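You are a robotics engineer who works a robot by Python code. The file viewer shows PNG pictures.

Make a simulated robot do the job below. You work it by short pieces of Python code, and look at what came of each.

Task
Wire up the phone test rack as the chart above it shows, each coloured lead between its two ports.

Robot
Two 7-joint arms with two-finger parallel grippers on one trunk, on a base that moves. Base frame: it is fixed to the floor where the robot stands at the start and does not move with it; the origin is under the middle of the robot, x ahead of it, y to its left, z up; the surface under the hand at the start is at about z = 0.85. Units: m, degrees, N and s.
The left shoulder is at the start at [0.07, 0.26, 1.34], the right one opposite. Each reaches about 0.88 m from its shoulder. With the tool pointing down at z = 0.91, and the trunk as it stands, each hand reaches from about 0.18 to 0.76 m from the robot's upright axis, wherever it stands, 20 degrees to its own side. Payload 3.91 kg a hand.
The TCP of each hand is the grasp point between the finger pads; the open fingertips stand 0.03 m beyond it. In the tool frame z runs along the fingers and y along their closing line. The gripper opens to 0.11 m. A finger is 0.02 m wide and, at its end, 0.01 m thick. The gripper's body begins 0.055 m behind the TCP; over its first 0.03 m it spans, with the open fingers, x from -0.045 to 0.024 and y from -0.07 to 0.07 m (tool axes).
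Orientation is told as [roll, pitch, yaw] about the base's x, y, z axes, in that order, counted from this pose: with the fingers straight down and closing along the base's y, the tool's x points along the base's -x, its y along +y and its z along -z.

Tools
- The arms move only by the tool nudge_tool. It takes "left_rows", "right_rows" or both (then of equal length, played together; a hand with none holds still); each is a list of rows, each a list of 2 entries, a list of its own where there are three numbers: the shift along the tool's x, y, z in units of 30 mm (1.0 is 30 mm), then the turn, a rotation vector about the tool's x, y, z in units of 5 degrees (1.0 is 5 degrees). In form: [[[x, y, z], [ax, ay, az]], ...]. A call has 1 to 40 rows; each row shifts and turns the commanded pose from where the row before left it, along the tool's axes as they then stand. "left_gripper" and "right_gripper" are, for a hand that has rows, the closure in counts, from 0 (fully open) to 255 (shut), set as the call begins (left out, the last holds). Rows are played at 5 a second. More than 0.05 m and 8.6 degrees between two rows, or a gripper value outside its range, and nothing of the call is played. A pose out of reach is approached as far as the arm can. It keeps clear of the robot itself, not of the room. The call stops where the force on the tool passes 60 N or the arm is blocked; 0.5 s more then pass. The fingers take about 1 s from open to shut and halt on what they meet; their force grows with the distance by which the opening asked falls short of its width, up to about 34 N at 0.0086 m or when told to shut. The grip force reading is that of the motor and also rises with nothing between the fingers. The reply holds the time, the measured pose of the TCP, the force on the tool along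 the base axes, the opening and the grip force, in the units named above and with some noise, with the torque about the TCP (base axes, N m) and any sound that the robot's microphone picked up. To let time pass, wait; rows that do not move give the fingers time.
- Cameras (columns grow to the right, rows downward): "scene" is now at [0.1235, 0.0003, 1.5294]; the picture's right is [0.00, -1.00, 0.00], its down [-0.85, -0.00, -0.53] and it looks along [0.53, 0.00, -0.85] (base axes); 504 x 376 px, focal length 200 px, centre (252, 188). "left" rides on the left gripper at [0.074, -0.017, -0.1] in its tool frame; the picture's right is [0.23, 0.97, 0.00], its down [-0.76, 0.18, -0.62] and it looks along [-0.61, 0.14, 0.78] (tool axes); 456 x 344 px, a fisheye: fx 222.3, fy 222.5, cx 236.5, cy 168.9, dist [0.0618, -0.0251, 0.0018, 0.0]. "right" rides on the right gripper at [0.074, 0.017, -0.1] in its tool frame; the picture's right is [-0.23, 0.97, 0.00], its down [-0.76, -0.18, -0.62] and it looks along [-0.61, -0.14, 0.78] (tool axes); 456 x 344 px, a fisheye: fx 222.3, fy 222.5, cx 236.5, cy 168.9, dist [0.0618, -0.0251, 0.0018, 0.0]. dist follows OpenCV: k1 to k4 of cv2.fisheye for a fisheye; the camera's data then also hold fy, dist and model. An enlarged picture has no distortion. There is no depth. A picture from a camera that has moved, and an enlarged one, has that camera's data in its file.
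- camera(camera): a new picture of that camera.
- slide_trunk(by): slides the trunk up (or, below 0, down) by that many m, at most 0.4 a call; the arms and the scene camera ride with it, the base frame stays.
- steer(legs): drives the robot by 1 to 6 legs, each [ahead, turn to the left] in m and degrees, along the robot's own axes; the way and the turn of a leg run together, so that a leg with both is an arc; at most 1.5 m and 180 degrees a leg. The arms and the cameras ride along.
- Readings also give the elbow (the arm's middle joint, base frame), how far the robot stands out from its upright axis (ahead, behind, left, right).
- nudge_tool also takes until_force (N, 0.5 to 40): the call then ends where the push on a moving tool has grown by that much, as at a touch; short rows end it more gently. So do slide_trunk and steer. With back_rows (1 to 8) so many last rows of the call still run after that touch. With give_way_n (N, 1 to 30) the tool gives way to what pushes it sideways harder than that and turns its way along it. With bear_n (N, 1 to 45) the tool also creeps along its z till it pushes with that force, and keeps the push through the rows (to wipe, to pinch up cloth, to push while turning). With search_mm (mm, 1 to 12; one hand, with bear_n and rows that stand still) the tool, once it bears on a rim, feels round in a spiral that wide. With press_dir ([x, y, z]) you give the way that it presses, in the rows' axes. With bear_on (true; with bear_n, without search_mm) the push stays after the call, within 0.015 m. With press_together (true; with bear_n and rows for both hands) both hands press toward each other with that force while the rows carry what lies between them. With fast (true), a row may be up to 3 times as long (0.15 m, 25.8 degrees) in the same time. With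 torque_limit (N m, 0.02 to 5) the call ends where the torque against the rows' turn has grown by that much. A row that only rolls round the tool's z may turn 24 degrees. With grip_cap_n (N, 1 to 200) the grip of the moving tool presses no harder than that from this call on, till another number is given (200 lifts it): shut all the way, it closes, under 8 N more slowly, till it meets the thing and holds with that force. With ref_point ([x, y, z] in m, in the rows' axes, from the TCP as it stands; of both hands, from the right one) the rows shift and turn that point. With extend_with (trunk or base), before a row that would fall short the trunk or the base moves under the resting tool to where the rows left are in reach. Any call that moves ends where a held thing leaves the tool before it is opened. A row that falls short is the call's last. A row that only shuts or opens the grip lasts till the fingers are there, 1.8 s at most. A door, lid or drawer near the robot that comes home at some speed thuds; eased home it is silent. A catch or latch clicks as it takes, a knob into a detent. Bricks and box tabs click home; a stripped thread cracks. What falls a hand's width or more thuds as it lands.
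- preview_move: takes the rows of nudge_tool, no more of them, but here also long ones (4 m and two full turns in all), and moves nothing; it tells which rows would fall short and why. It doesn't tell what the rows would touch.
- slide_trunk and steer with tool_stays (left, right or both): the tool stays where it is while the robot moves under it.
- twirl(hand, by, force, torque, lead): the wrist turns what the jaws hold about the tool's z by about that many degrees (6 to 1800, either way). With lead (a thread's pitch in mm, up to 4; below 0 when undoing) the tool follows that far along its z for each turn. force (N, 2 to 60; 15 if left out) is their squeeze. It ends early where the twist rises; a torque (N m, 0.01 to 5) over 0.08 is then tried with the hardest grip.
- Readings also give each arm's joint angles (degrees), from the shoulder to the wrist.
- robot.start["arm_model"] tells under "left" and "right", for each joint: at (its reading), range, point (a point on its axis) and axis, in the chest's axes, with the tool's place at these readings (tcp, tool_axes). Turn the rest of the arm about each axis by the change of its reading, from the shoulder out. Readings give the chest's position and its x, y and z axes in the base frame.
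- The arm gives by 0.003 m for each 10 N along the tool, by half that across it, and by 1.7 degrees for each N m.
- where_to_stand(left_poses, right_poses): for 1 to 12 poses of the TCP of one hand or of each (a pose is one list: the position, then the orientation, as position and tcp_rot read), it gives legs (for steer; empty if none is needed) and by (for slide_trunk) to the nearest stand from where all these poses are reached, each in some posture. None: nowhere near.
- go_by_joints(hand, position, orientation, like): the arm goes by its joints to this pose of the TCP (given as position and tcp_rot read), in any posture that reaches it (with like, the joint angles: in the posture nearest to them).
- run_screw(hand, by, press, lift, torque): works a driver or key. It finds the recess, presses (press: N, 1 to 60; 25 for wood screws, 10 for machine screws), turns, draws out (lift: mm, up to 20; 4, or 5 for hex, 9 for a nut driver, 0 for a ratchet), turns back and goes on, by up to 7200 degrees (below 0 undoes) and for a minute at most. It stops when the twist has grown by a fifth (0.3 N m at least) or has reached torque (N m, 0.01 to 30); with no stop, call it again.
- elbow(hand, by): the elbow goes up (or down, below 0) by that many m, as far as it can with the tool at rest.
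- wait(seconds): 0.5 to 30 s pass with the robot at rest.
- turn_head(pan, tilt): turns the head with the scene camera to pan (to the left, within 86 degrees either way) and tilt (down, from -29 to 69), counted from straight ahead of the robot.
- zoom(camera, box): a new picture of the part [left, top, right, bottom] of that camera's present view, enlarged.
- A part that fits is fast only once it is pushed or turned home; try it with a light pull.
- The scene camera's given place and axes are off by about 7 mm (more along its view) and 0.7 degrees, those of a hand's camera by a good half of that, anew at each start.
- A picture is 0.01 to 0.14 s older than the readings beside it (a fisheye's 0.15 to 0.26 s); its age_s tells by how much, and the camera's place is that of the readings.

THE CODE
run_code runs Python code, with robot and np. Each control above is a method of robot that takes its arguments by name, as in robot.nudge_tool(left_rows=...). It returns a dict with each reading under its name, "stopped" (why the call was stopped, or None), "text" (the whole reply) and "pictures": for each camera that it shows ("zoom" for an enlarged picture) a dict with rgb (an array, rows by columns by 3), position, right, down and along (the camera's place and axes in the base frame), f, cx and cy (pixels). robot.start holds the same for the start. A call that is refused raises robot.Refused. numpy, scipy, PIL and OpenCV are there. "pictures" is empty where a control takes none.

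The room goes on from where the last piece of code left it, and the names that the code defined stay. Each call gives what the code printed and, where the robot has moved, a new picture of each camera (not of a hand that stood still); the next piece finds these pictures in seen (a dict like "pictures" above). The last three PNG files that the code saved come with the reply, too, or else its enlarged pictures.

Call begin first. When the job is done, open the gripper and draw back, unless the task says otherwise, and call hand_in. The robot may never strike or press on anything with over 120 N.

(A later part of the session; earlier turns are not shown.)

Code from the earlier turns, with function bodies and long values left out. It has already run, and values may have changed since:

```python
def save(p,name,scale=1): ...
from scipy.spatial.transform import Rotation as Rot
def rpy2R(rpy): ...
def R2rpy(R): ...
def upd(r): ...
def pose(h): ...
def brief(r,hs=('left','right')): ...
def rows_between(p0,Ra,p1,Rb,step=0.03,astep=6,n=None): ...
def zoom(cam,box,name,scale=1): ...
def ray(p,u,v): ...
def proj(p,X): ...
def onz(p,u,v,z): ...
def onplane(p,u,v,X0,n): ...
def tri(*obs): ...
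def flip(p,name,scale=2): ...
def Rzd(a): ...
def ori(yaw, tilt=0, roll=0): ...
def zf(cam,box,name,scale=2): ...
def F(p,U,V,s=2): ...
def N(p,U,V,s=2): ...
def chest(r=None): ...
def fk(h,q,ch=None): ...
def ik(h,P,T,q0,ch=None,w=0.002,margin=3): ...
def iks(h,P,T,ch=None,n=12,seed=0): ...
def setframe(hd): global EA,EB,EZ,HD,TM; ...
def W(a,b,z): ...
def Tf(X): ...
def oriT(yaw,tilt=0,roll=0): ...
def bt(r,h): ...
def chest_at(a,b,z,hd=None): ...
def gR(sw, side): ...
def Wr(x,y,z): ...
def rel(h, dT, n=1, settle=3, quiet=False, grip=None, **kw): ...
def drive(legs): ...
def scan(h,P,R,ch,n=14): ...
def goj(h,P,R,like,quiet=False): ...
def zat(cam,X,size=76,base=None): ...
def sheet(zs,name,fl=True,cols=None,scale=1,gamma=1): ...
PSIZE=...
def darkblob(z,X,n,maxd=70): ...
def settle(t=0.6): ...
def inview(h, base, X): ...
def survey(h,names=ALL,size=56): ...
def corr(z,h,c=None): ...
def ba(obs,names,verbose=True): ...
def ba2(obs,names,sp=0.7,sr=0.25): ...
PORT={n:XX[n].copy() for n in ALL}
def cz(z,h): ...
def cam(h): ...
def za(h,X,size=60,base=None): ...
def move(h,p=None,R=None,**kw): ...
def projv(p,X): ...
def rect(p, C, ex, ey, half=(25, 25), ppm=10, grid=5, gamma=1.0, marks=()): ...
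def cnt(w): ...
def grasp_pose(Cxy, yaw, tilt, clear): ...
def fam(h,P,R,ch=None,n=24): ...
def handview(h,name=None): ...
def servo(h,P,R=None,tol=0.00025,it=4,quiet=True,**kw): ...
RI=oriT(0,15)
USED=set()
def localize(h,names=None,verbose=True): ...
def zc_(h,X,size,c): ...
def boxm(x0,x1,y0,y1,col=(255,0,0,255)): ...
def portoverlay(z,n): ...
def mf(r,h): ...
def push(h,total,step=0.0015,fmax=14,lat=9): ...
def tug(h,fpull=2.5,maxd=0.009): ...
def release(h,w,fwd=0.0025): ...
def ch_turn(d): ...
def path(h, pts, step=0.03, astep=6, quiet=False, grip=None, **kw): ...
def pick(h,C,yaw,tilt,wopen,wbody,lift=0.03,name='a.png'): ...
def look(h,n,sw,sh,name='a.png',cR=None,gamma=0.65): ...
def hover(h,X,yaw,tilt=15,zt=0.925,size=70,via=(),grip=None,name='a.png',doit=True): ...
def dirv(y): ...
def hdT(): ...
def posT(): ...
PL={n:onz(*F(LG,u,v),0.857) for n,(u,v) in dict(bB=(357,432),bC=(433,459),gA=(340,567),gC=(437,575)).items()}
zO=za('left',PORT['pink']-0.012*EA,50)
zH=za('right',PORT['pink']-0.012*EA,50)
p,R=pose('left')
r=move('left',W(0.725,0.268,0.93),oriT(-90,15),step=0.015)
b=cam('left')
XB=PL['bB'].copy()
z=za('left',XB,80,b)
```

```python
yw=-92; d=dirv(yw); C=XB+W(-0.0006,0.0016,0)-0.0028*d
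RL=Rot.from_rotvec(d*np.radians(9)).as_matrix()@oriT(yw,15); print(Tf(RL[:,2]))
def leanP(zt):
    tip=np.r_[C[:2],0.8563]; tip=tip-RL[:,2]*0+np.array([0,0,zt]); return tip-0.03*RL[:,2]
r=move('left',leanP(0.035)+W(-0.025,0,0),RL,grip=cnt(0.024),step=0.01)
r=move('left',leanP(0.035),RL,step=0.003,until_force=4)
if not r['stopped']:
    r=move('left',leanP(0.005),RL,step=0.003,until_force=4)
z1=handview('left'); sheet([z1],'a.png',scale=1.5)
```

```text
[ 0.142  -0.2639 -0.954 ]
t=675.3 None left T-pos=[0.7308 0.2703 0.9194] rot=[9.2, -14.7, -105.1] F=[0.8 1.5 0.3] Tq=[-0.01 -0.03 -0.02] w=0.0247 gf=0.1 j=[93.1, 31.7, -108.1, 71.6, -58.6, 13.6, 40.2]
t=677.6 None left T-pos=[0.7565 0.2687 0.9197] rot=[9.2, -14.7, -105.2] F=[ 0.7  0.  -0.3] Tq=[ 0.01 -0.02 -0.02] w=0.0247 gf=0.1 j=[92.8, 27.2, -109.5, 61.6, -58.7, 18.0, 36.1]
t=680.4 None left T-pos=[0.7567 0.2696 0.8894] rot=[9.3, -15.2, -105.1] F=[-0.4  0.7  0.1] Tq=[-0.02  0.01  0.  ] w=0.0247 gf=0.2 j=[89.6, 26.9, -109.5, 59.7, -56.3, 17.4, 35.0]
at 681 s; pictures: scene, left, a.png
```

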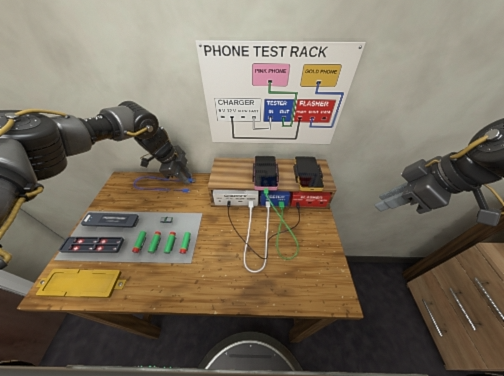

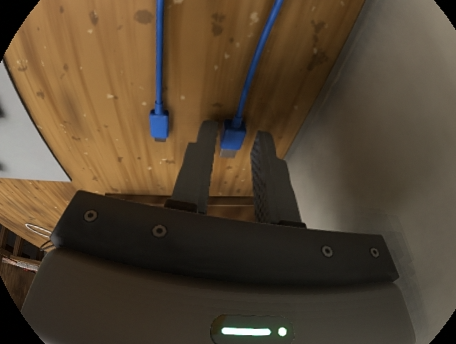

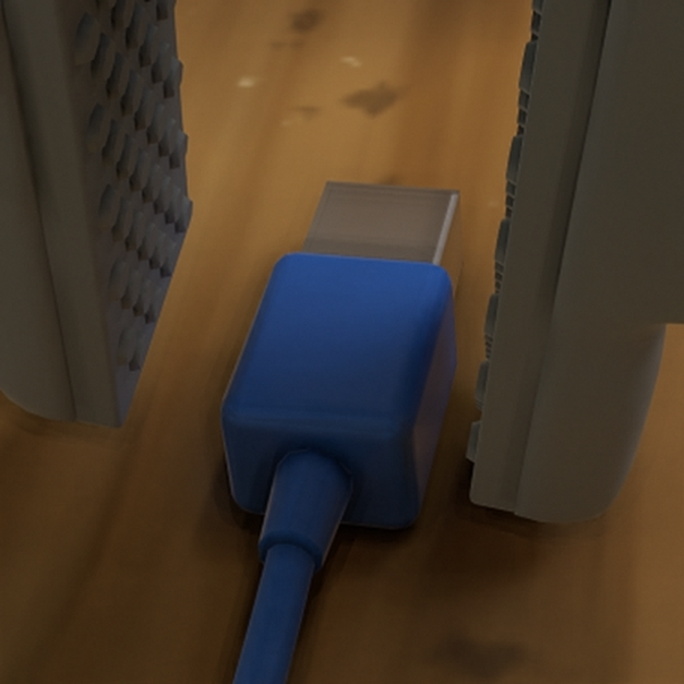

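```python
r=rel('left',[-0.0007,0,-0.008],n=12,settle=0,until_force=3)
r=settle(); p,R=pose('left'); print('tip centre z',(p+0.03*R[:,2])[2],mf(r,'left'))
r=rel('left',[0,0,0.0005],settle=2,quiet=True)
r=rel('left',[0,0,0],grip=cnt(0.019),settle=3,quiet=True)
r=rel('left',[0,0,0],grip=255,settle=6)
z1=handview('left')
r=rel('left',[-0.01,0,0.03],n=5)
r=move('left',W(0.715,0.275,0.95),oriT(-92,15),step=0.008)
z2=handview('left'); sheet([z1,z2],'a.png',scale=1.3)
```

```text
t=683.5 stopped in row 10 (left hand): the force on the tool changed by as much as was asked; the commanded pose now lies on the row's line, as far along as the tool got left T-pos=[0.7564 0.2689 0.8844] rot=[9.2, -15.2, -105.2] F=[-1.  -0.7  0.7] Tq=[0.04 0.02 0.01] w=0.0248 gf=0.1 j=[89.6, 26.7, -111.5, 59.9, -54.4, 18.1, 35.8]
tip centre z 0.8558274806283226 [0.1302 0.0652 0.62  ]
t=687.8 None left T-pos=[0.7558 0.2693 0.8868] rot=[9.1, -15.3, -105.0] F=[-1.8 -0.4  3. ] Tq=[-0.01  0.06 -0.05] w=0.0139 gf=33.4 j=[89.8, 26.7, -111.4, 59.9, -54.6, 18.2, 35.8]
t=690.1 None left T-pos=[0.7458 0.2691 0.9147] rot=[9.1, -15.3, -105.0] F=[-0.1  0.6  0. ] Tq=[-0.03 -0.01 -0.02] w=0.0139 gf=34.1 j=[92.6, 29.4, -109.6, 66.0, -57.3, 16.5, 38.1]
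t=691.9 None left T-pos=[0.7151 0.275  0.9505] rot=[0.3, -14.9, -102.7] F=[ 0.9  0.3 -1. ] Tq=[ 0.01 -0.01  0.  ] w=0.0139 gf=33.8 j=[97.0, 29.1, -110.0, 67.0, -67.2, 23.7, 39.2]
at 693 s; pictures: scene, left, a.png
```

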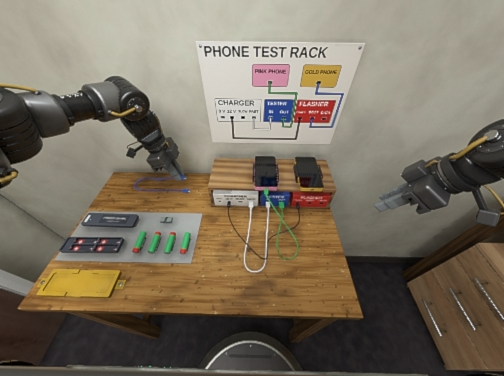

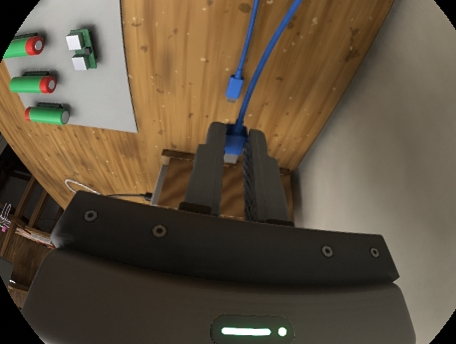

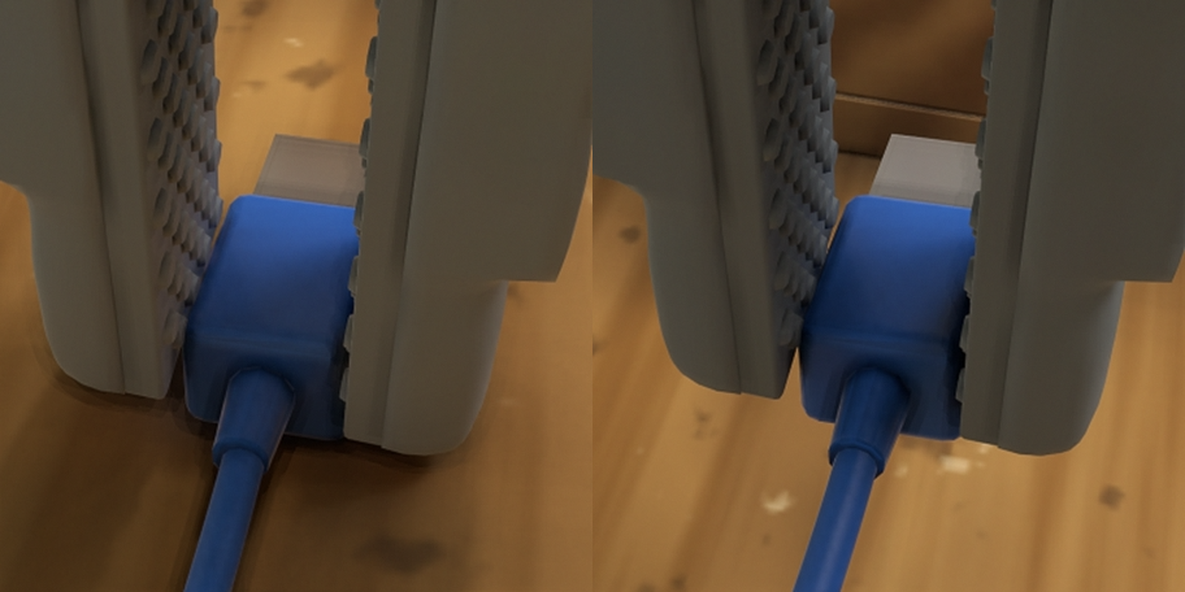

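```python
r=move('left',W(0.668,0.275,0.93),oriT(-92,15),step=0.008)
r=move('left',W(0.668,0.275,0.889),oriT(-92,15),step=0.006)
r=rel('left',[0,0,-0.009],n=14,settle=0,until_force=2.5)
r=rel('left',[0,0,0],grip=cnt(0.023),settle=5)
z1=handview('left')
r=rel('left',[0,0,0.02],n=4,settle=3)
settle(); p,R=pose('left'); XB=p+0.03*R[:,2]; XB[2]=0.8625; z=za('left',XB,80)
sheet([{'rgb':z1['rgb'][::-1,::-1]},rect(z,XB,EA,EB,half=(30,30),gamma=0.8)],'a.png',fl=False); print(Tf(XB))
```

```text
t=694.7 None left T-pos=[0.6668 0.2764 0.9305] rot=[-0.2, -14.8, -102.5] F=[ 0.2 -0.8 -0.1] Tq=[ 0.    0.03 -0.06] w=0.0139 gf=33.9 j=[94.7, 36.0, -106.5, 81.9, -66.2, 16.3, 46.2]
t=696.8 None left T-pos=[0.6698 0.2737 0.8873] rot=[0.2, -14.9, -102.6] F=[ 0.8  0.  -0.2] Tq=[0.01 0.01 0.  ] w=0.0139 gf=33.7 j=[90.0, 35.0, -107.1, 79.3, -62.7, 13.8, 44.3]
t=698.1 stopped in row 4 (left hand): the force on the tool changed by as much as was asked; the commanded pose now lies on the row's line, as far along as the tool got left T-pos=[0.6686 0.2749 0.8875] rot=[0.3, -15.0, -102.6] F=[-0.1  0.1  1.4] Tq=[-0.01 -0.01  0.  ] w=0.0139 gf=34.1 j=[89.9, 35.0, -107.1, 79.2, -62.6, 13.8, 44.2]
t=699.7 None left T-pos=[0.6688 0.2748 0.8873] rot=[0.3, -15.0, -102.6] F=[1.  0.3 0.6] Tq=[ 0.   -0.02  0.02] w=0.0226 gf=0.1 j=[89.9, 35.0, -107.1, 79.2, -62.6, 13.8, 44.2]
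t=701.8 None left T-pos=[0.6685 0.2729 0.9075] rot=[0.3, -15.0, -102.6] F=[-0.2  1.  -0.3] Tq=[-0.01 -0.01  0.03] w=0.0226 gf=0.1 j=[91.8, 35.5, -106.2, 80.6, -64.5, 14.5, 45.1]
[0.6684 0.2651 0.8625]
at 702 s; pictures: scene, left, a.png
```

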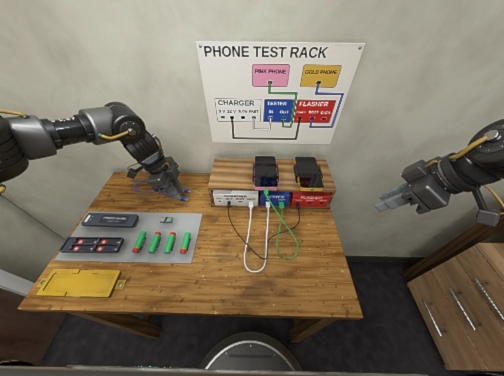

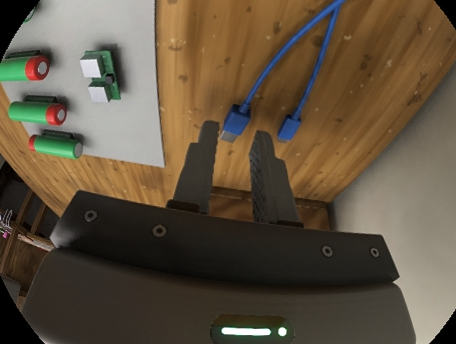

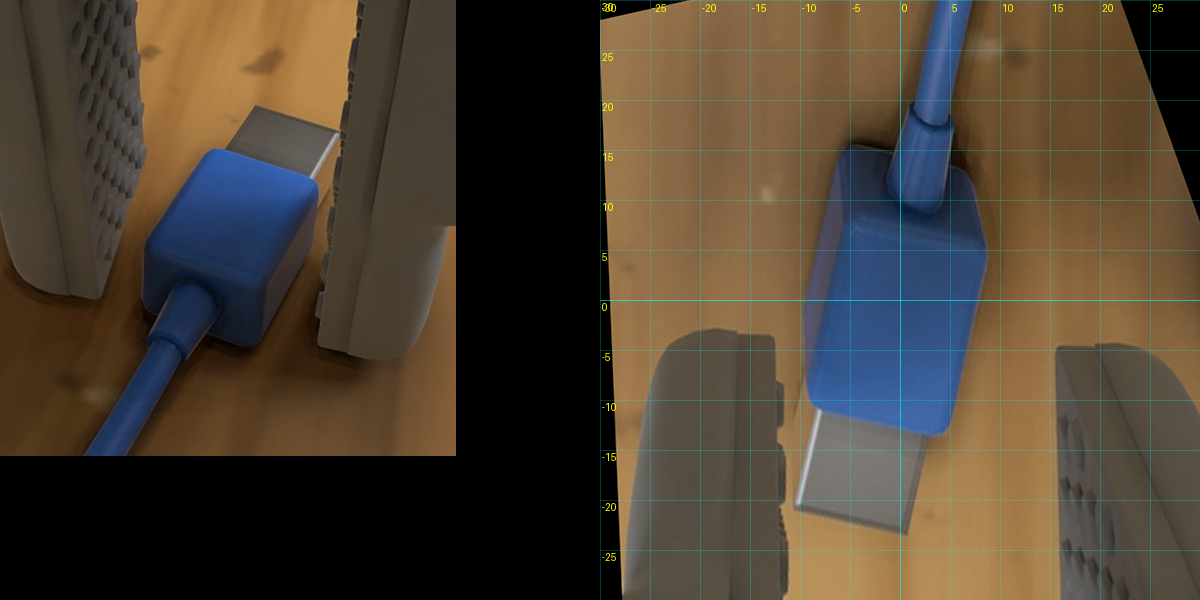

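```python
yw=-103.1; C=XB+W(-0.0023,-0.0122,0)-0.0125*dirv(yw)
gp=pick('left',C,yw,15,0.025,0.0135)
```

```text
t=706.4 None left T-pos=[0.6725 0.2724 0.8863] rot=[0.1, -14.7, -113.8] F=[0.1 0.1 0.6] Tq=[-0.03 -0.01  0.  ] w=0.025 gf=0.1 j=[90.7, 32.1, -109.4, 74.7, -63.9, 18.1, 31.9]
touch: low corner z 0.8502 [-0.4 -0.2  0.3]
t=713.3 None left T-pos=[0.6719 0.2705 0.883 ] rot=[0.1, -14.7, -113.8] F=[-0.6 -0.1 -0.3] Tq=[-0.    0.01 -0.02] w=0.0138 gf=34.1 j=[90.3, 31.9, -109.4, 74.3, -63.7, 18.0, 31.7]
t=715.6 None left T-pos=[0.6728 0.2721 0.9122] rot=[0.1, -14.7, -113.8] F=[ 0.9  0.9 -0.9] Tq=[ 0.01 -0.05  0.01] w=0.0138 gf=33.5 j=[93.2, 32.7, -108.3, 76.3, -66.5, 19.0, 32.7]
TCP over desk at grasp 0.0330 TCP-C [0.003  0.0055 0.033 ]
at 716 s; pictures: scene, left, a.png
```

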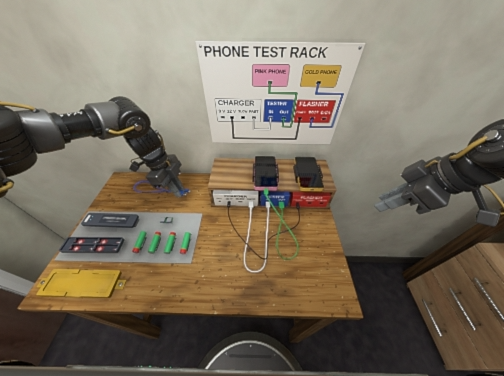

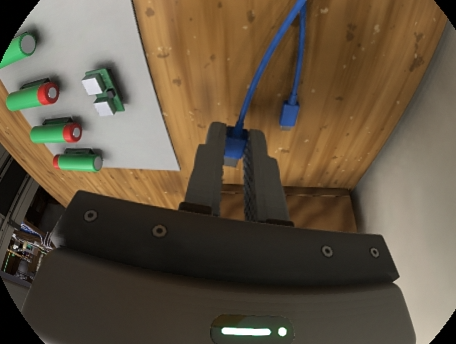

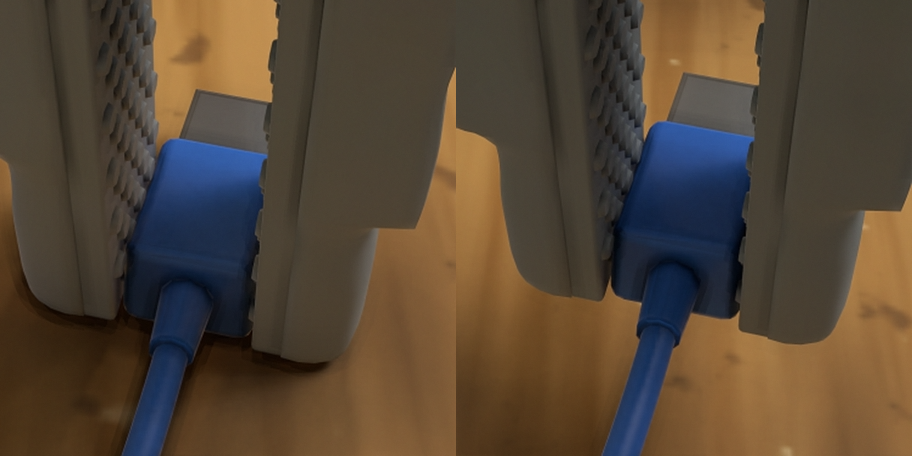

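```python
r=move('left',W(0.70,0.30,1.09),oriT(-92,15),step=0.012)
r=upd(robot.slide_trunk(by=0.19)); bt(r,'left')
r=move('left',W(0.70,0.30,1.41),oriT(-90,15),step=0.008)
r=upd(robot.wait(seconds=2))
Z=zoom('scene',[40,20,300,280],'a.png',2)
for d in (-10,-15,-20):
    print('turn',d); fam('left',W(0.62,-0.184,0.912),oriT(0,15),ch_turn(d),n=10)
```

```text
t=719.9 None left T-pos=[0.699  0.3001 1.0908] rot=[0.2, -14.9, -102.9] F=[-0.2 -0.4  0.5] Tq=[-0.02 -0.    0.02] w=0.0138 gf=34.4 j=[115.5, 30.5, -118.4, 71.0, -72.7, 37.2, 39.8]
t=722.8 None left T-pos=[0.6995 0.2999 1.2797] rot=[0.1, -14.9, -102.9] F=[-0.3 -0.1 -0.3] Tq=[0.03 0.03 0.  ] w=0.0138 gf=33.9 j=[115.6, 30.4, -118.8, 71.0, -72.4, 37.5, 39.9]
t=727.3 None left T-pos=[0.7005 0.2999 1.4093] rot=[-0.4, -15.1, -100.4] F=[ 0.5  0.4 -0.3] Tq=[ 0.   -0.02  0.02] w=0.0138 gf=34.1 j=[130.2, 19.8, -136.2, 59.1, -75.1, 59.9, 34.7]
turn -10
     [ 53. -20. -62.  29. -49. -58. 113.] elbow [0.45 0.05 1.22]
     [ 43. -18. -47.  41. -28. -74.  85.] elbow [0.42 0.07 1.17]
     [ 39. -19. -45.  45. -12. -77.  69.] elbow [0.4  0.07 1.15]
turn -15
     [ 64. -16. -95.  34. -63. -30. 151.] elbow [0.48 0.03 1.25]
     [ 48. -12. -52.  43. -51. -68. 114.] elbow [0.46 0.07 1.18]
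     [ 33. -20. -39.  51.  32. -78.  27.] elbow [0.38 0.04 1.13]
     [ 36. -13. -42.  54. -12. -81.  70.] elbow [0.41 0.08 1.13]
turn -20
     [  79.  -16. -138.   55.  -49.   -0. -169.] elbow [ 0.52 -0.01  1.32]
     [ 65.  -8. -95.  46. -66. -31. 160.] elbow [0.52 0.04 1.25]
     [ 42.  -6. -44.  53. -53. -76. 113.] elbow [0.46 0.08 1.15]
     [ 31. -20. -33.  53.  52. -77.   7.] elbow [0.37 0.02 1.13]
     [ 31. -10. -40.  63.   8. -85.  52.] elbow [0.4  0.08 1.11]
at 730 s; pictures: scene, right, left, a.png
```

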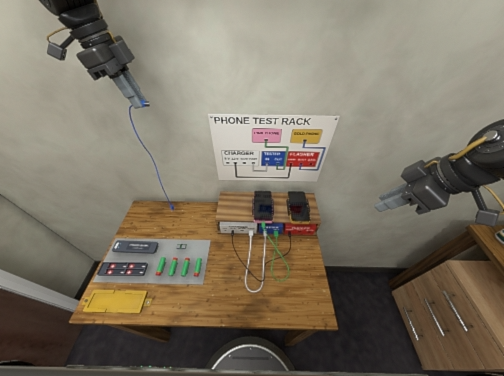

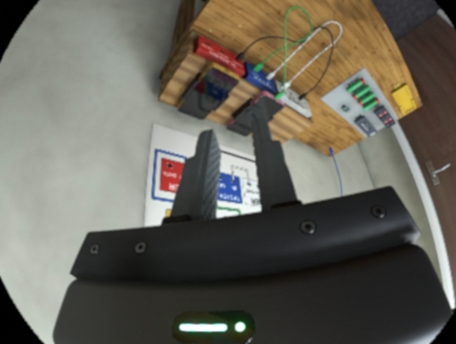

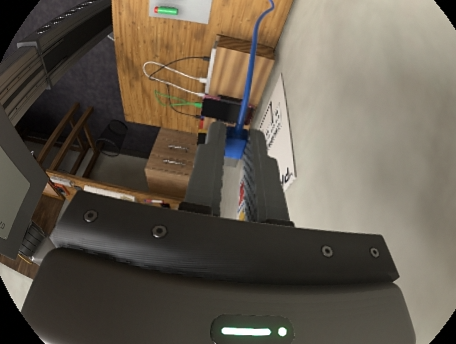

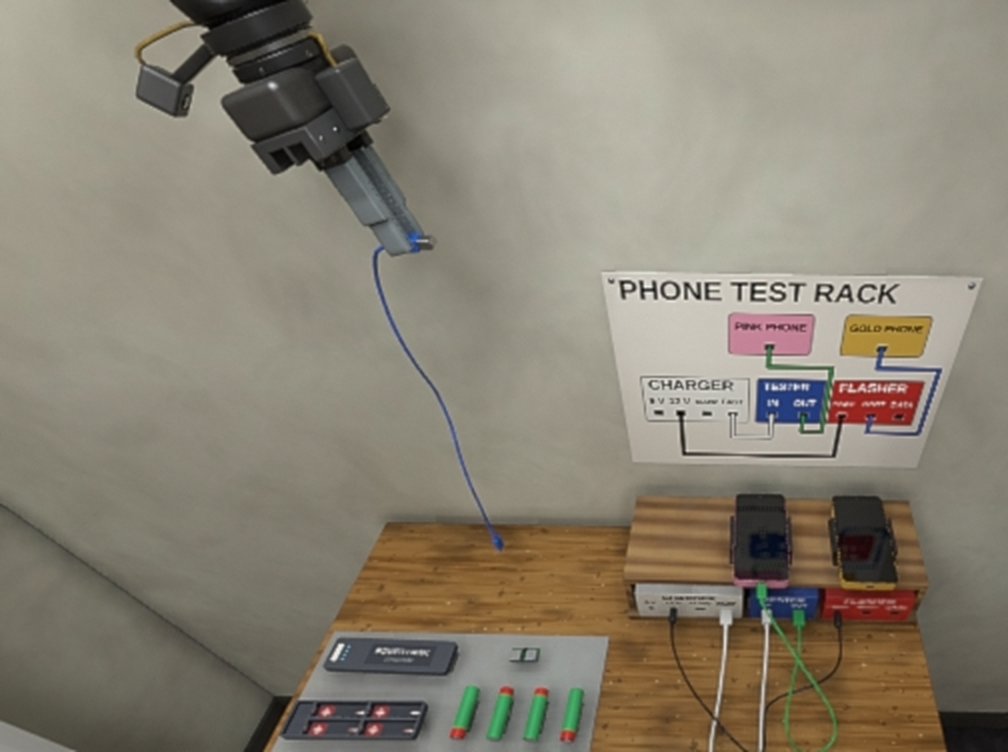

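```python
r=path('left',[(W(0.55,0.2,1.40),-90,15),(W(0.42,0.08,1.39),-95,10),(W(0.378,0.04,1.355),-95,8)],step=0.009)
r=upd(robot.wait(seconds=3))
r=path('left',[(W(0.378,0.03,1.325),-95,8),(W(0.378,-0.025,1.29),-92,10),(W(0.378,-0.08,1.22),-90,13),(W(0.385,-0.115,1.15),-85,15)],step=0.01)
Z=zoom('scene',[150,200,330,335],'a.png',2)
```

```text
t=740.8 None left T-pos=[0.3775 0.0399 1.3555] rot=[0.3, -8.5, -105.8] F=[ 0.2  0.1 -0.2] Tq=[-0.04 -0.03 -0.02] w=0.0138 gf=34.0 j=[133.0, 12.3, -89.2, 134.1, -56.4, 30.5, 129.6]
t=750.3 None left T-pos=[ 0.3841 -0.115   1.1493] rot=[-0.1, -14.8, -95.7] F=[0.7 0.1 0.5] Tq=[ 0.03 -0.    0.02] w=0.0138 gf=33.7 j=[108.5, -16.8, -107.8, 115.9, -51.5, -4.6, 136.5]
at 751 s; pictures: scene, left, a.png
```

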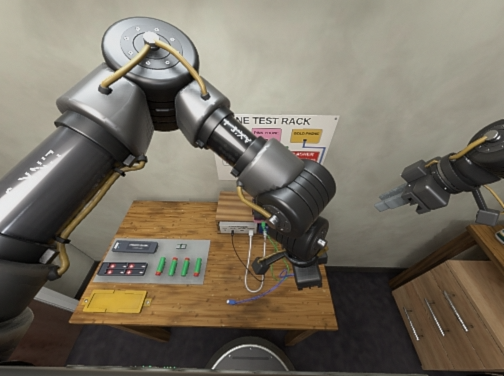

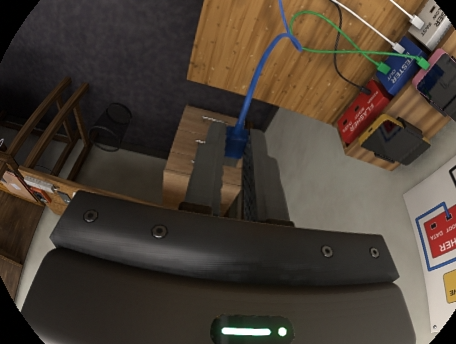

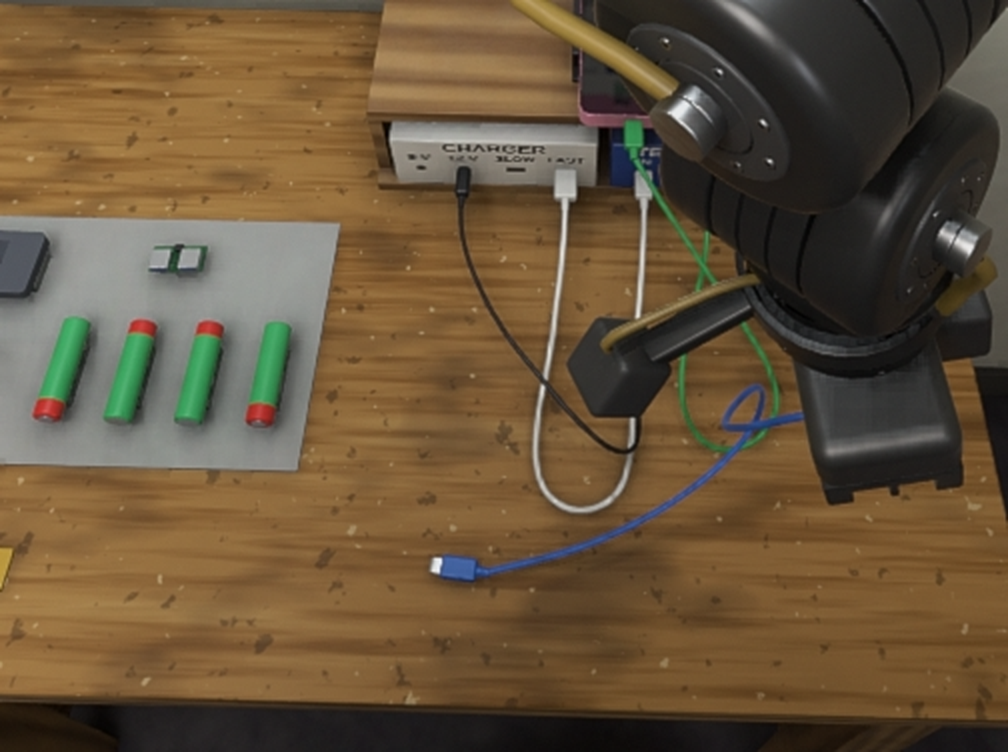

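```python
r=upd(robot.steer(legs=[[0,-18]],tool_stays='both')); print(r['stopped'],r['robot x, y, heading']); bt(r,'left'); bt(r,'right')
if not r['stopped']:
    r=move('right',W(0.5,-0.42,1.15),oriT(65,40),grip=0)
    r=path('left',[(W(0.44,-0.19,1.07),-60,15),(W(0.52,-0.205,0.99),-25,15),(W(0.575,-0.188,0.94),-5,15),(W(0.585,-0.1843,0.915),0,15)],step=0.012)
Z=zoom('scene',[110,190,300,335],'a.png',2)
```

```text
None [0.0774, -0.0018, -28.3]
t=755.4 None left T-pos=[ 0.3838 -0.1142  1.1495] rot=[0.0, -14.8, -95.3] F=[ 0.3 -0.6 -0.2] Tq=[0. 0. 0.] w=0.0138 gf=33.9 j=[109.5, -4.7, -111.2, 131.0, -54.1, -12.8, 154.6]
t=755.4 None right T-pos=[ 0.4997 -0.2992  1.27  ] rot=[-0.1, -24.9, 39.4] F=[-0.6 -0.5 -0.4] Tq=[-0.01 -0.06  0.01] w=0.0234 gf=0.2 j=[103.5, 41.0, -87.3, 118.8, -70.4, 9.1, 104.5]
t=757.2 None right T-pos=[ 0.5005 -0.419   1.1499] rot=[0.0, -40.1, 54.5] F=[ 0.6 -0.1 -0.5] Tq=[-0.03 -0.03 -0.01] w=0.1097 gf=0.0 j=[83.9, 57.1, -90.8, 98.9, -53.4, 21.6, 53.7]
t=764.1 None left T-pos=[ 0.587  -0.1837  0.9143] rot=[0.1, -15.1, -10.8] F=[-0.1 -1.   0.8] Tq=[-0.04 -0.03 -0.01] w=0.0138 gf=34.5 j=[65.3, -10.4, -99.2, 52.1, -68.2, -31.1, 168.2]
at 764 s; pictures: scene, right, left, a.png
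```

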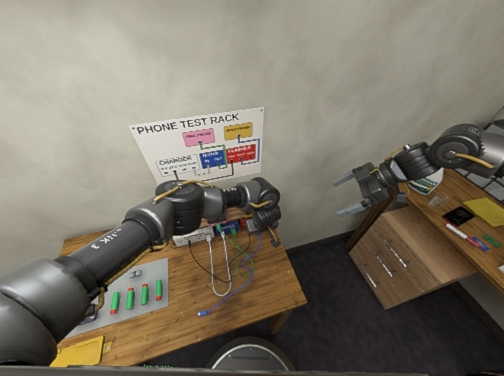

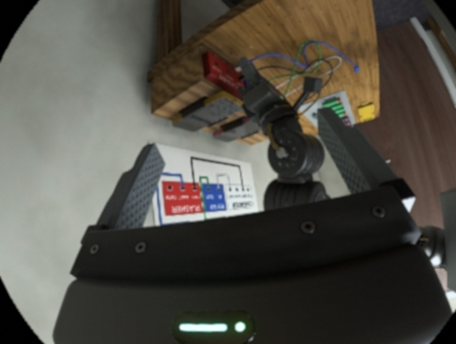

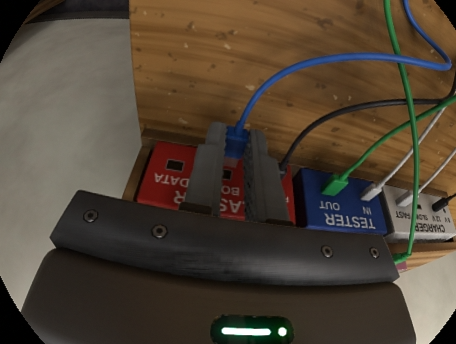

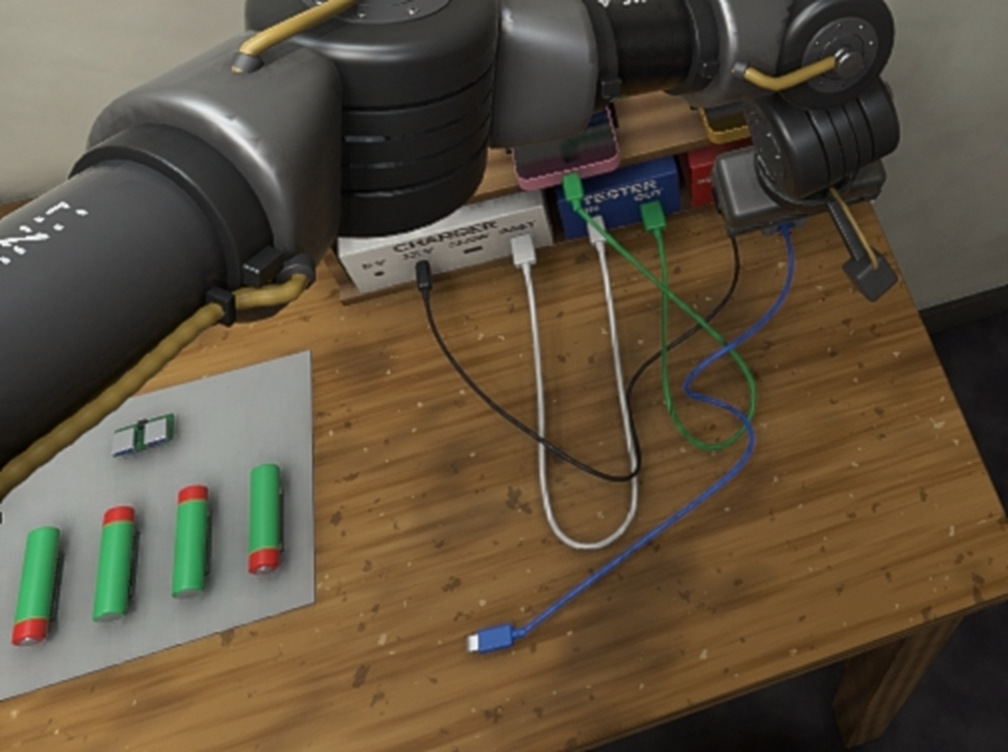

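```python
r=move('right',W(0.54,-0.36,1.0),oriT(80,48))
r=move('right',W(0.548,-0.32,0.93),oriT(80,48),step=0.02)
r=move('left',W(0.598,-0.1846,0.912),RI,step=0.007)
zH,zO,cH,cO=look('left','BOOT',0.0105,0.009)
```

```text
t=766.0 None right T-pos=[ 0.5389 -0.3605  0.9992] rot=[0.1, -48.2, 69.5] F=[-1.5 -0.7  0.5] Tq=[-0.02  0.02 -0.01] w=0.1097 gf=0.1 j=[70.6, 38.3, -99.4, 71.2, -42.5, 35.9, 30.4]
t=767.6 None right T-pos=[ 0.5502 -0.3203  0.9308] rot=[0.4, -47.9, 68.8] F=[-1.2  0.7  0.5] Tq=[ 0.04 -0.02  0.02] w=0.1097 gf=0.1 j=[63.8, 30.2, -99.9, 61.9, -38.2, 34.2, 28.5]
t=768.4 None left T-pos=[ 0.5973 -0.1841  0.9124] rot=[0.1, -15.1, -10.8] F=[ 0.1 -0.3 -0.8] Tq=[-0.01 -0.02  0.02] w=0.0138 gf=33.9 j=[64.9, -10.8, -97.4, 48.8, -67.4, -31.4, 164.4]
left loc ['DATA'] [-0.09  0.42 -0.   -0.06 -0.01 -0.05] res [0. 0.]
right loc ['BOOT', 'DATA'] [ 0.04  0.25  0.06 -0.08  0.   -0.04] res [ 0.01  0.   -0.01 -0.  ]
at 769 s; pictures: scene, right, left, a.png
```

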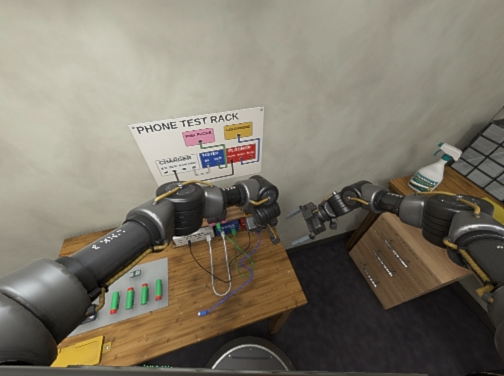

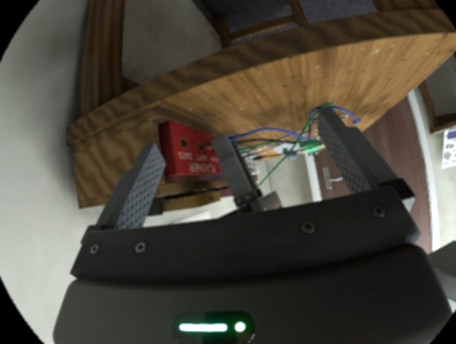

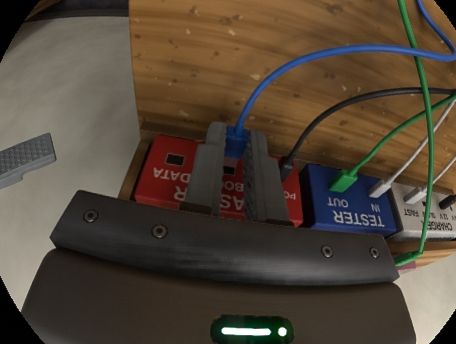

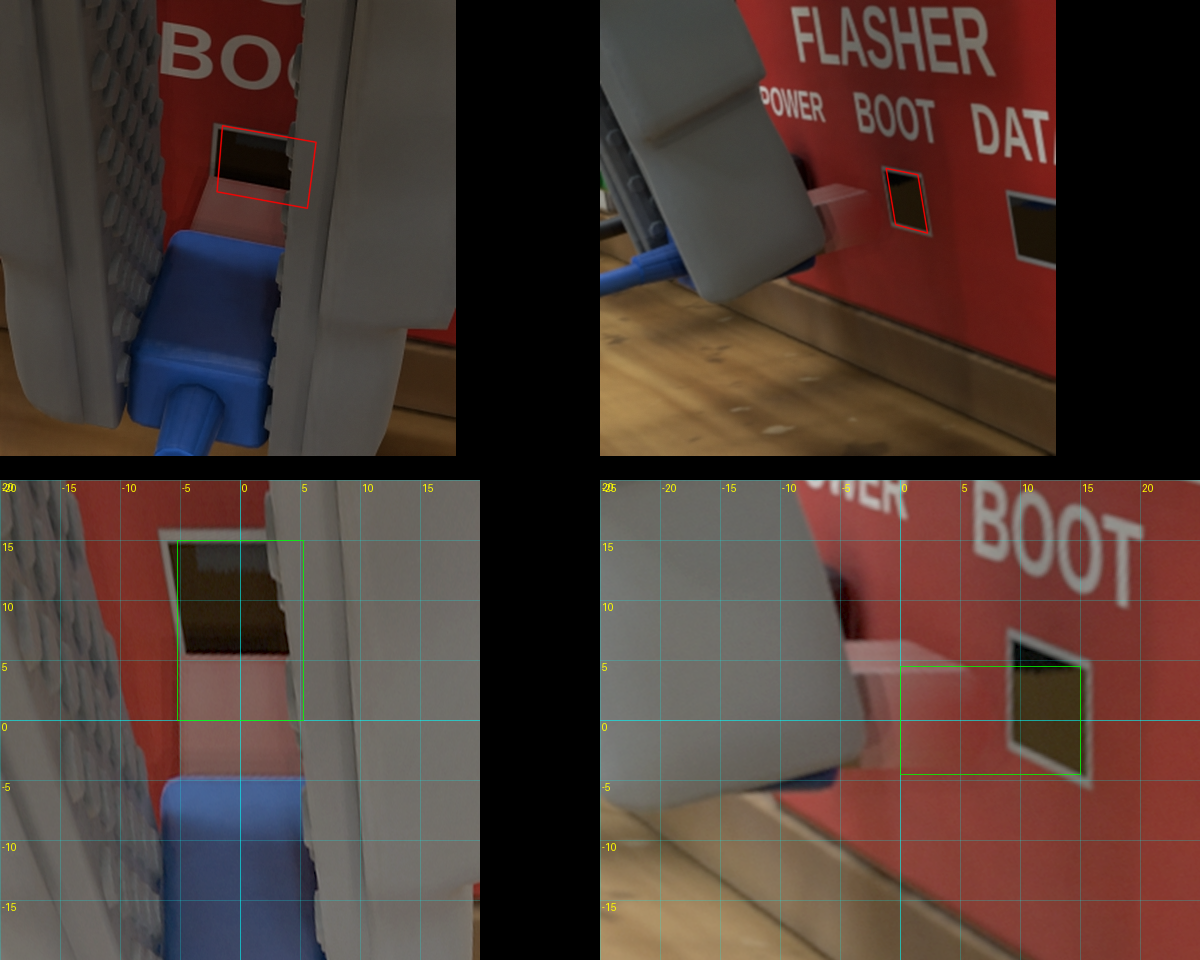

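```python
PSIZE['BOOT']=PSIZE['DATA']=(0.012,0.0093)
r=rel('left',[0.0072,0.00055,-0.0001],n=2,settle=4)
zH,zO,cH,cO=look('left','BOOT',0.0112,0.0084)
```

```text
t=770.3 None left T-pos=[ 0.6046 -0.1842  0.9119] rot=[0.1, -15.1, -10.8] F=[-0.3  0.3 -0.3] Tq=[0.06 0.01 0.  ] w=0.0138 gf=34.1 j=[63.3, -10.3, -92.4, 46.5, -67.5, -34.8, 159.4]
left loc ['DATA'] [ 0.26  0.18  0.23 -0.03  0.06 -0.01] res [ 0. -0.]
right loc ['DATA'] [-0.04  0.31  0.1  -0.08  0.   -0.04] res [ 0. -0.]
at 771 s; pictures: scene, left, a.png
```

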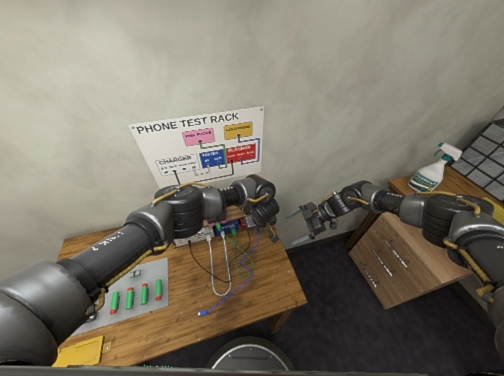

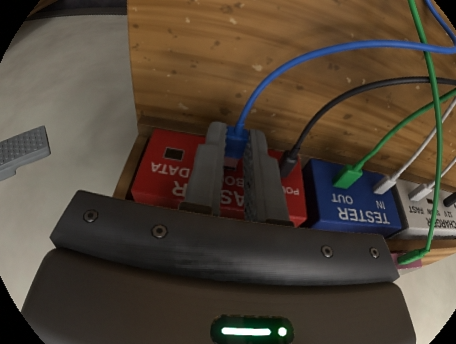

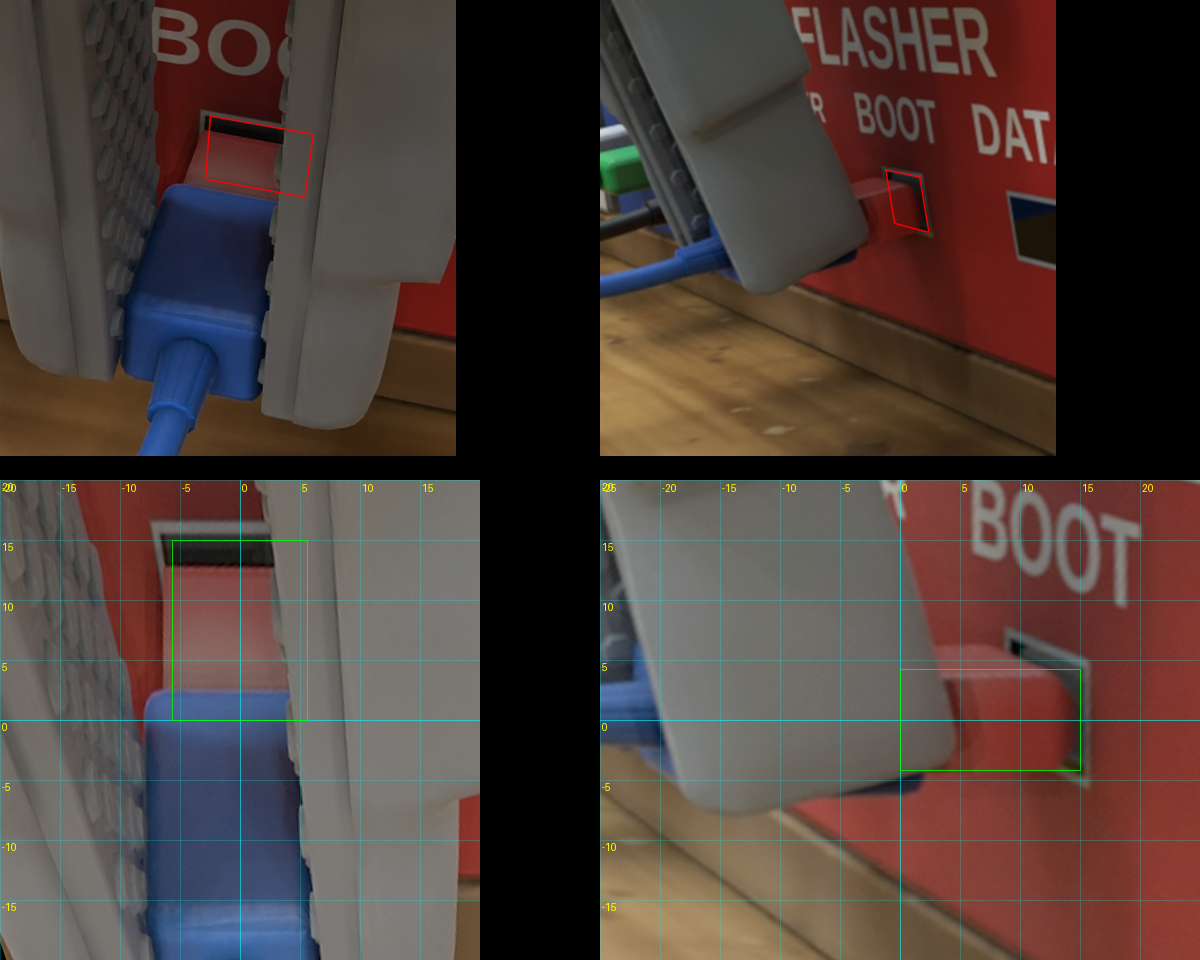

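```python
r=rel('left',[0,-0.0003,0.0001],settle=3,quiet=True)
r=push('left',0.021)
zH,zO,cH,cO=look('left','BOOT',0.0112,0.0084)
```

```text
cmd 1.5 [ 0.6 -1.1 -0.6] F [-0.5  0.1  0.2]  []
cmd 3.0 [ 0.6 -1.1 -0.6] F [-0.1  0.6  0.3]  []
cmd 4.5 [ 2.5 -0.2 -0.4] F [-2.3 -0.1  0.2]  []
cmd 6.0 [4.3 0.1 0.3] F [-3.8  0.  -0.1]  []
cmd 7.5 [ 6.  -0.1 -0.4] F [-2.7 -0.7  0.5]  []
cmd 9.0 [7.3 0.3 1. ] F [-4.  -0.5  0.3]  []
cmd 10.5 [ 7.6  0.2 -0.4] F [-5.7 -0.3  0.2]  []
cmd 12.0 [ 6.7 -0.7  0. ] F [-7.6  0.9  0.4]  []
cmd 13.5 [ 8.5  0.3 -0.5] F [-9.2 -0.4 -0. ]  []
cmd 15.0 [ 8.8  0.2 -0.4] F [-10.8   0.2   0.1]  []
cmd 16.5 [12.3 -1.2  0. ] F [-8.2  0.7  0.3]  [('heard', 'snap')]
cmd 18.0 [12.8 -1.7  0. ] F [-8.8  0.9  0.7]  []
cmd 19.5 [13.1 -1.6  0.1] F [-11.7   0.6  -0.1]  []
cmd 21.0 [13.1 -1.7  0.2] F [-14.3   1.2  -0.4]  []
left loc ['DATA'] [ 0.69  0.83  0.59 -0.12  0.15 -0.05] res [ 0.01 -0.01]
right loc ['DATA'] [-0.51  0.27 -0.14 -0.05 -0.14 -0.08] res [0.   0.01]
at 785 s; pictures: scene, left, a.png
```

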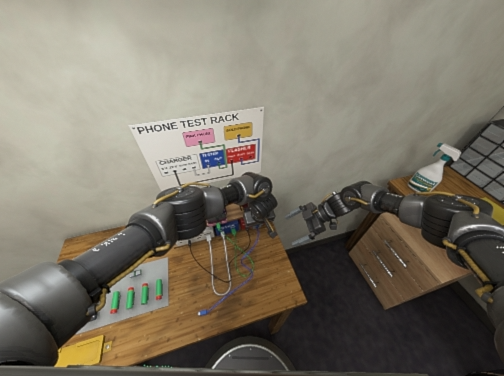

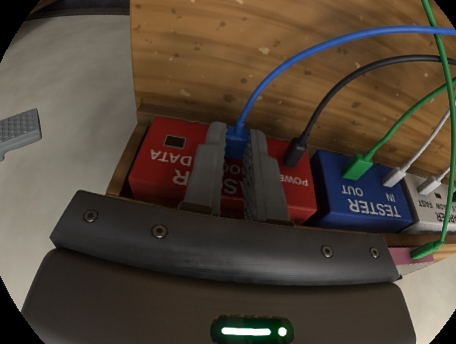

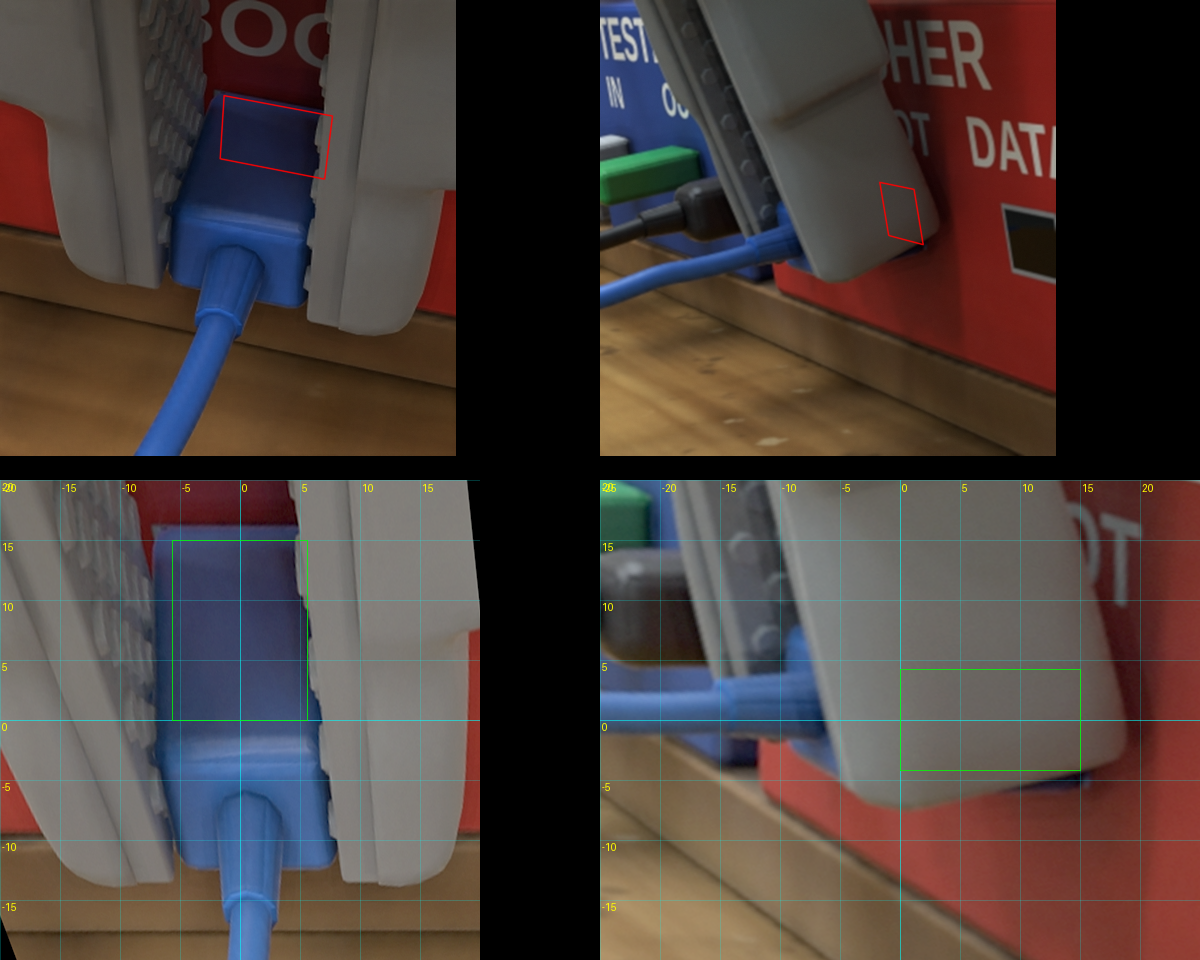

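```python
USED.add('BOOT')
r=tug('left',1.5,0.012)
r=rel('left',[0.0025,0,0],settle=3,quiet=True)
r=rel('left',[0,0,0],grip=cnt(0.025),settle=6)
r=rel('left',[-0.012,0,0.028],n=5,settle=1)
r=path('left',[(W(0.58,-0.18,1.0),-15,15)],step=0.015)
settle(); zO=za('right',PORT['BOOT']-0.012*EA,50); zH=za('left',PORT['BOOT']-0.012*EA,50)
sheet([zH,zO],'a.png',scale=1.3,gamma=0.7)
r=path('left',[(W(0.56,-0.12,1.08),-40,15),(W(0.56,0.12,1.12),-75,30)])
r=move('right',W(0.5,-0.40,1.10),oriT(65,35))
r=drive([[0,-hdT()]])
Z=zoom('scene',[190,205,330,320],'b.png',2)
```

```text
back 1.0 [ 0.   0.  -0.1] F [-12.3  -0.1  -0.3] 
back 2.0 [ 0.   0.  -0.1] F [-10.7   0.8  -0.3] 
back 3.0 [-0.1 -0.  -0.2] F [-8.2  0.5  0.1] 
back 4.0 [-0.1 -0.  -0.2] F [-8.4  0.4 -0. ] 
back 5.0 [-0.2 -0.  -0.3] F [-5.1 -0.2  0.1] 
back 6.0 [-0.2 -0.  -0.3] F [-4.5 -0.2  0. ] 
back 7.0 [-0.3  0.  -0.3] F [-3.4 -1.1  0.2] 
back 8.0 [-0.4 -0.1 -0.4] F [-0.6 -0.3 -0.2] 
back 9.0 [-0.5  0.  -0.5] F [ 2.1 -0.7  0.6] 
t=797.6 None left T-pos=[ 0.6174 -0.1845  0.912 ] rot=[0.0, -14.8, -10.5] F=[ 0.1 -0.6  0.3] Tq=[-0.03  0.01  0.01] w=0.0246 gf=0.1 j=[62.5, -10.8, -88.8, 41.6, -65.8, -35.9, 153.2]
t=799.4 None left T-pos=[ 0.6066 -0.1851  0.9392] rot=[0.0, -14.8, -10.5] F=[0.5 0.6 0.7] Tq=[ 0.   -0.01  0.  ] w=0.0246 gf=0.0 j=[63.7, -9.1, -85.8, 49.7, -73.1, -39.2, 160.3]
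t=801.0 None left T-pos=[ 0.5796 -0.1788  0.9997] rot=[-0.2, -15.3, -25.5] F=[-0.5 -0.6  0.7] Tq=[ 0.03 -0.    0.02] w=0.0246 gf=0.0 j=[69.8, -4.1, -88.5, 71.0, -81.6, -34.7, 165.1]
t=805.0 None left T-pos=[0.5614 0.119  1.1214] rot=[0.1, -30.2, -85.7] F=[0.6 0.  0.6] Tq=[-0.    0.02 -0.01] w=0.0246 gf=0.1 j=[83.9, 63.0, -95.8, 133.4, -53.2, -15.0, 96.2]
t=807.3 None right T-pos=[ 0.4995 -0.3989  1.0998] rot=[-0.5, -35.1, 54.8] F=[0.3 0.6 0.2] Tq=[ 0.01  0.02 -0.04] w=0.1097 gf=0.0 j=[80.6, 53.7, -93.4, 100.3, -51.7, 13.3, 54.6]
drive None [0.0811, -0.007, -10.6] [0.0781 0.0082 1.4094]
at 809 s; pictures: scene, right, left, a.png, b.png
```

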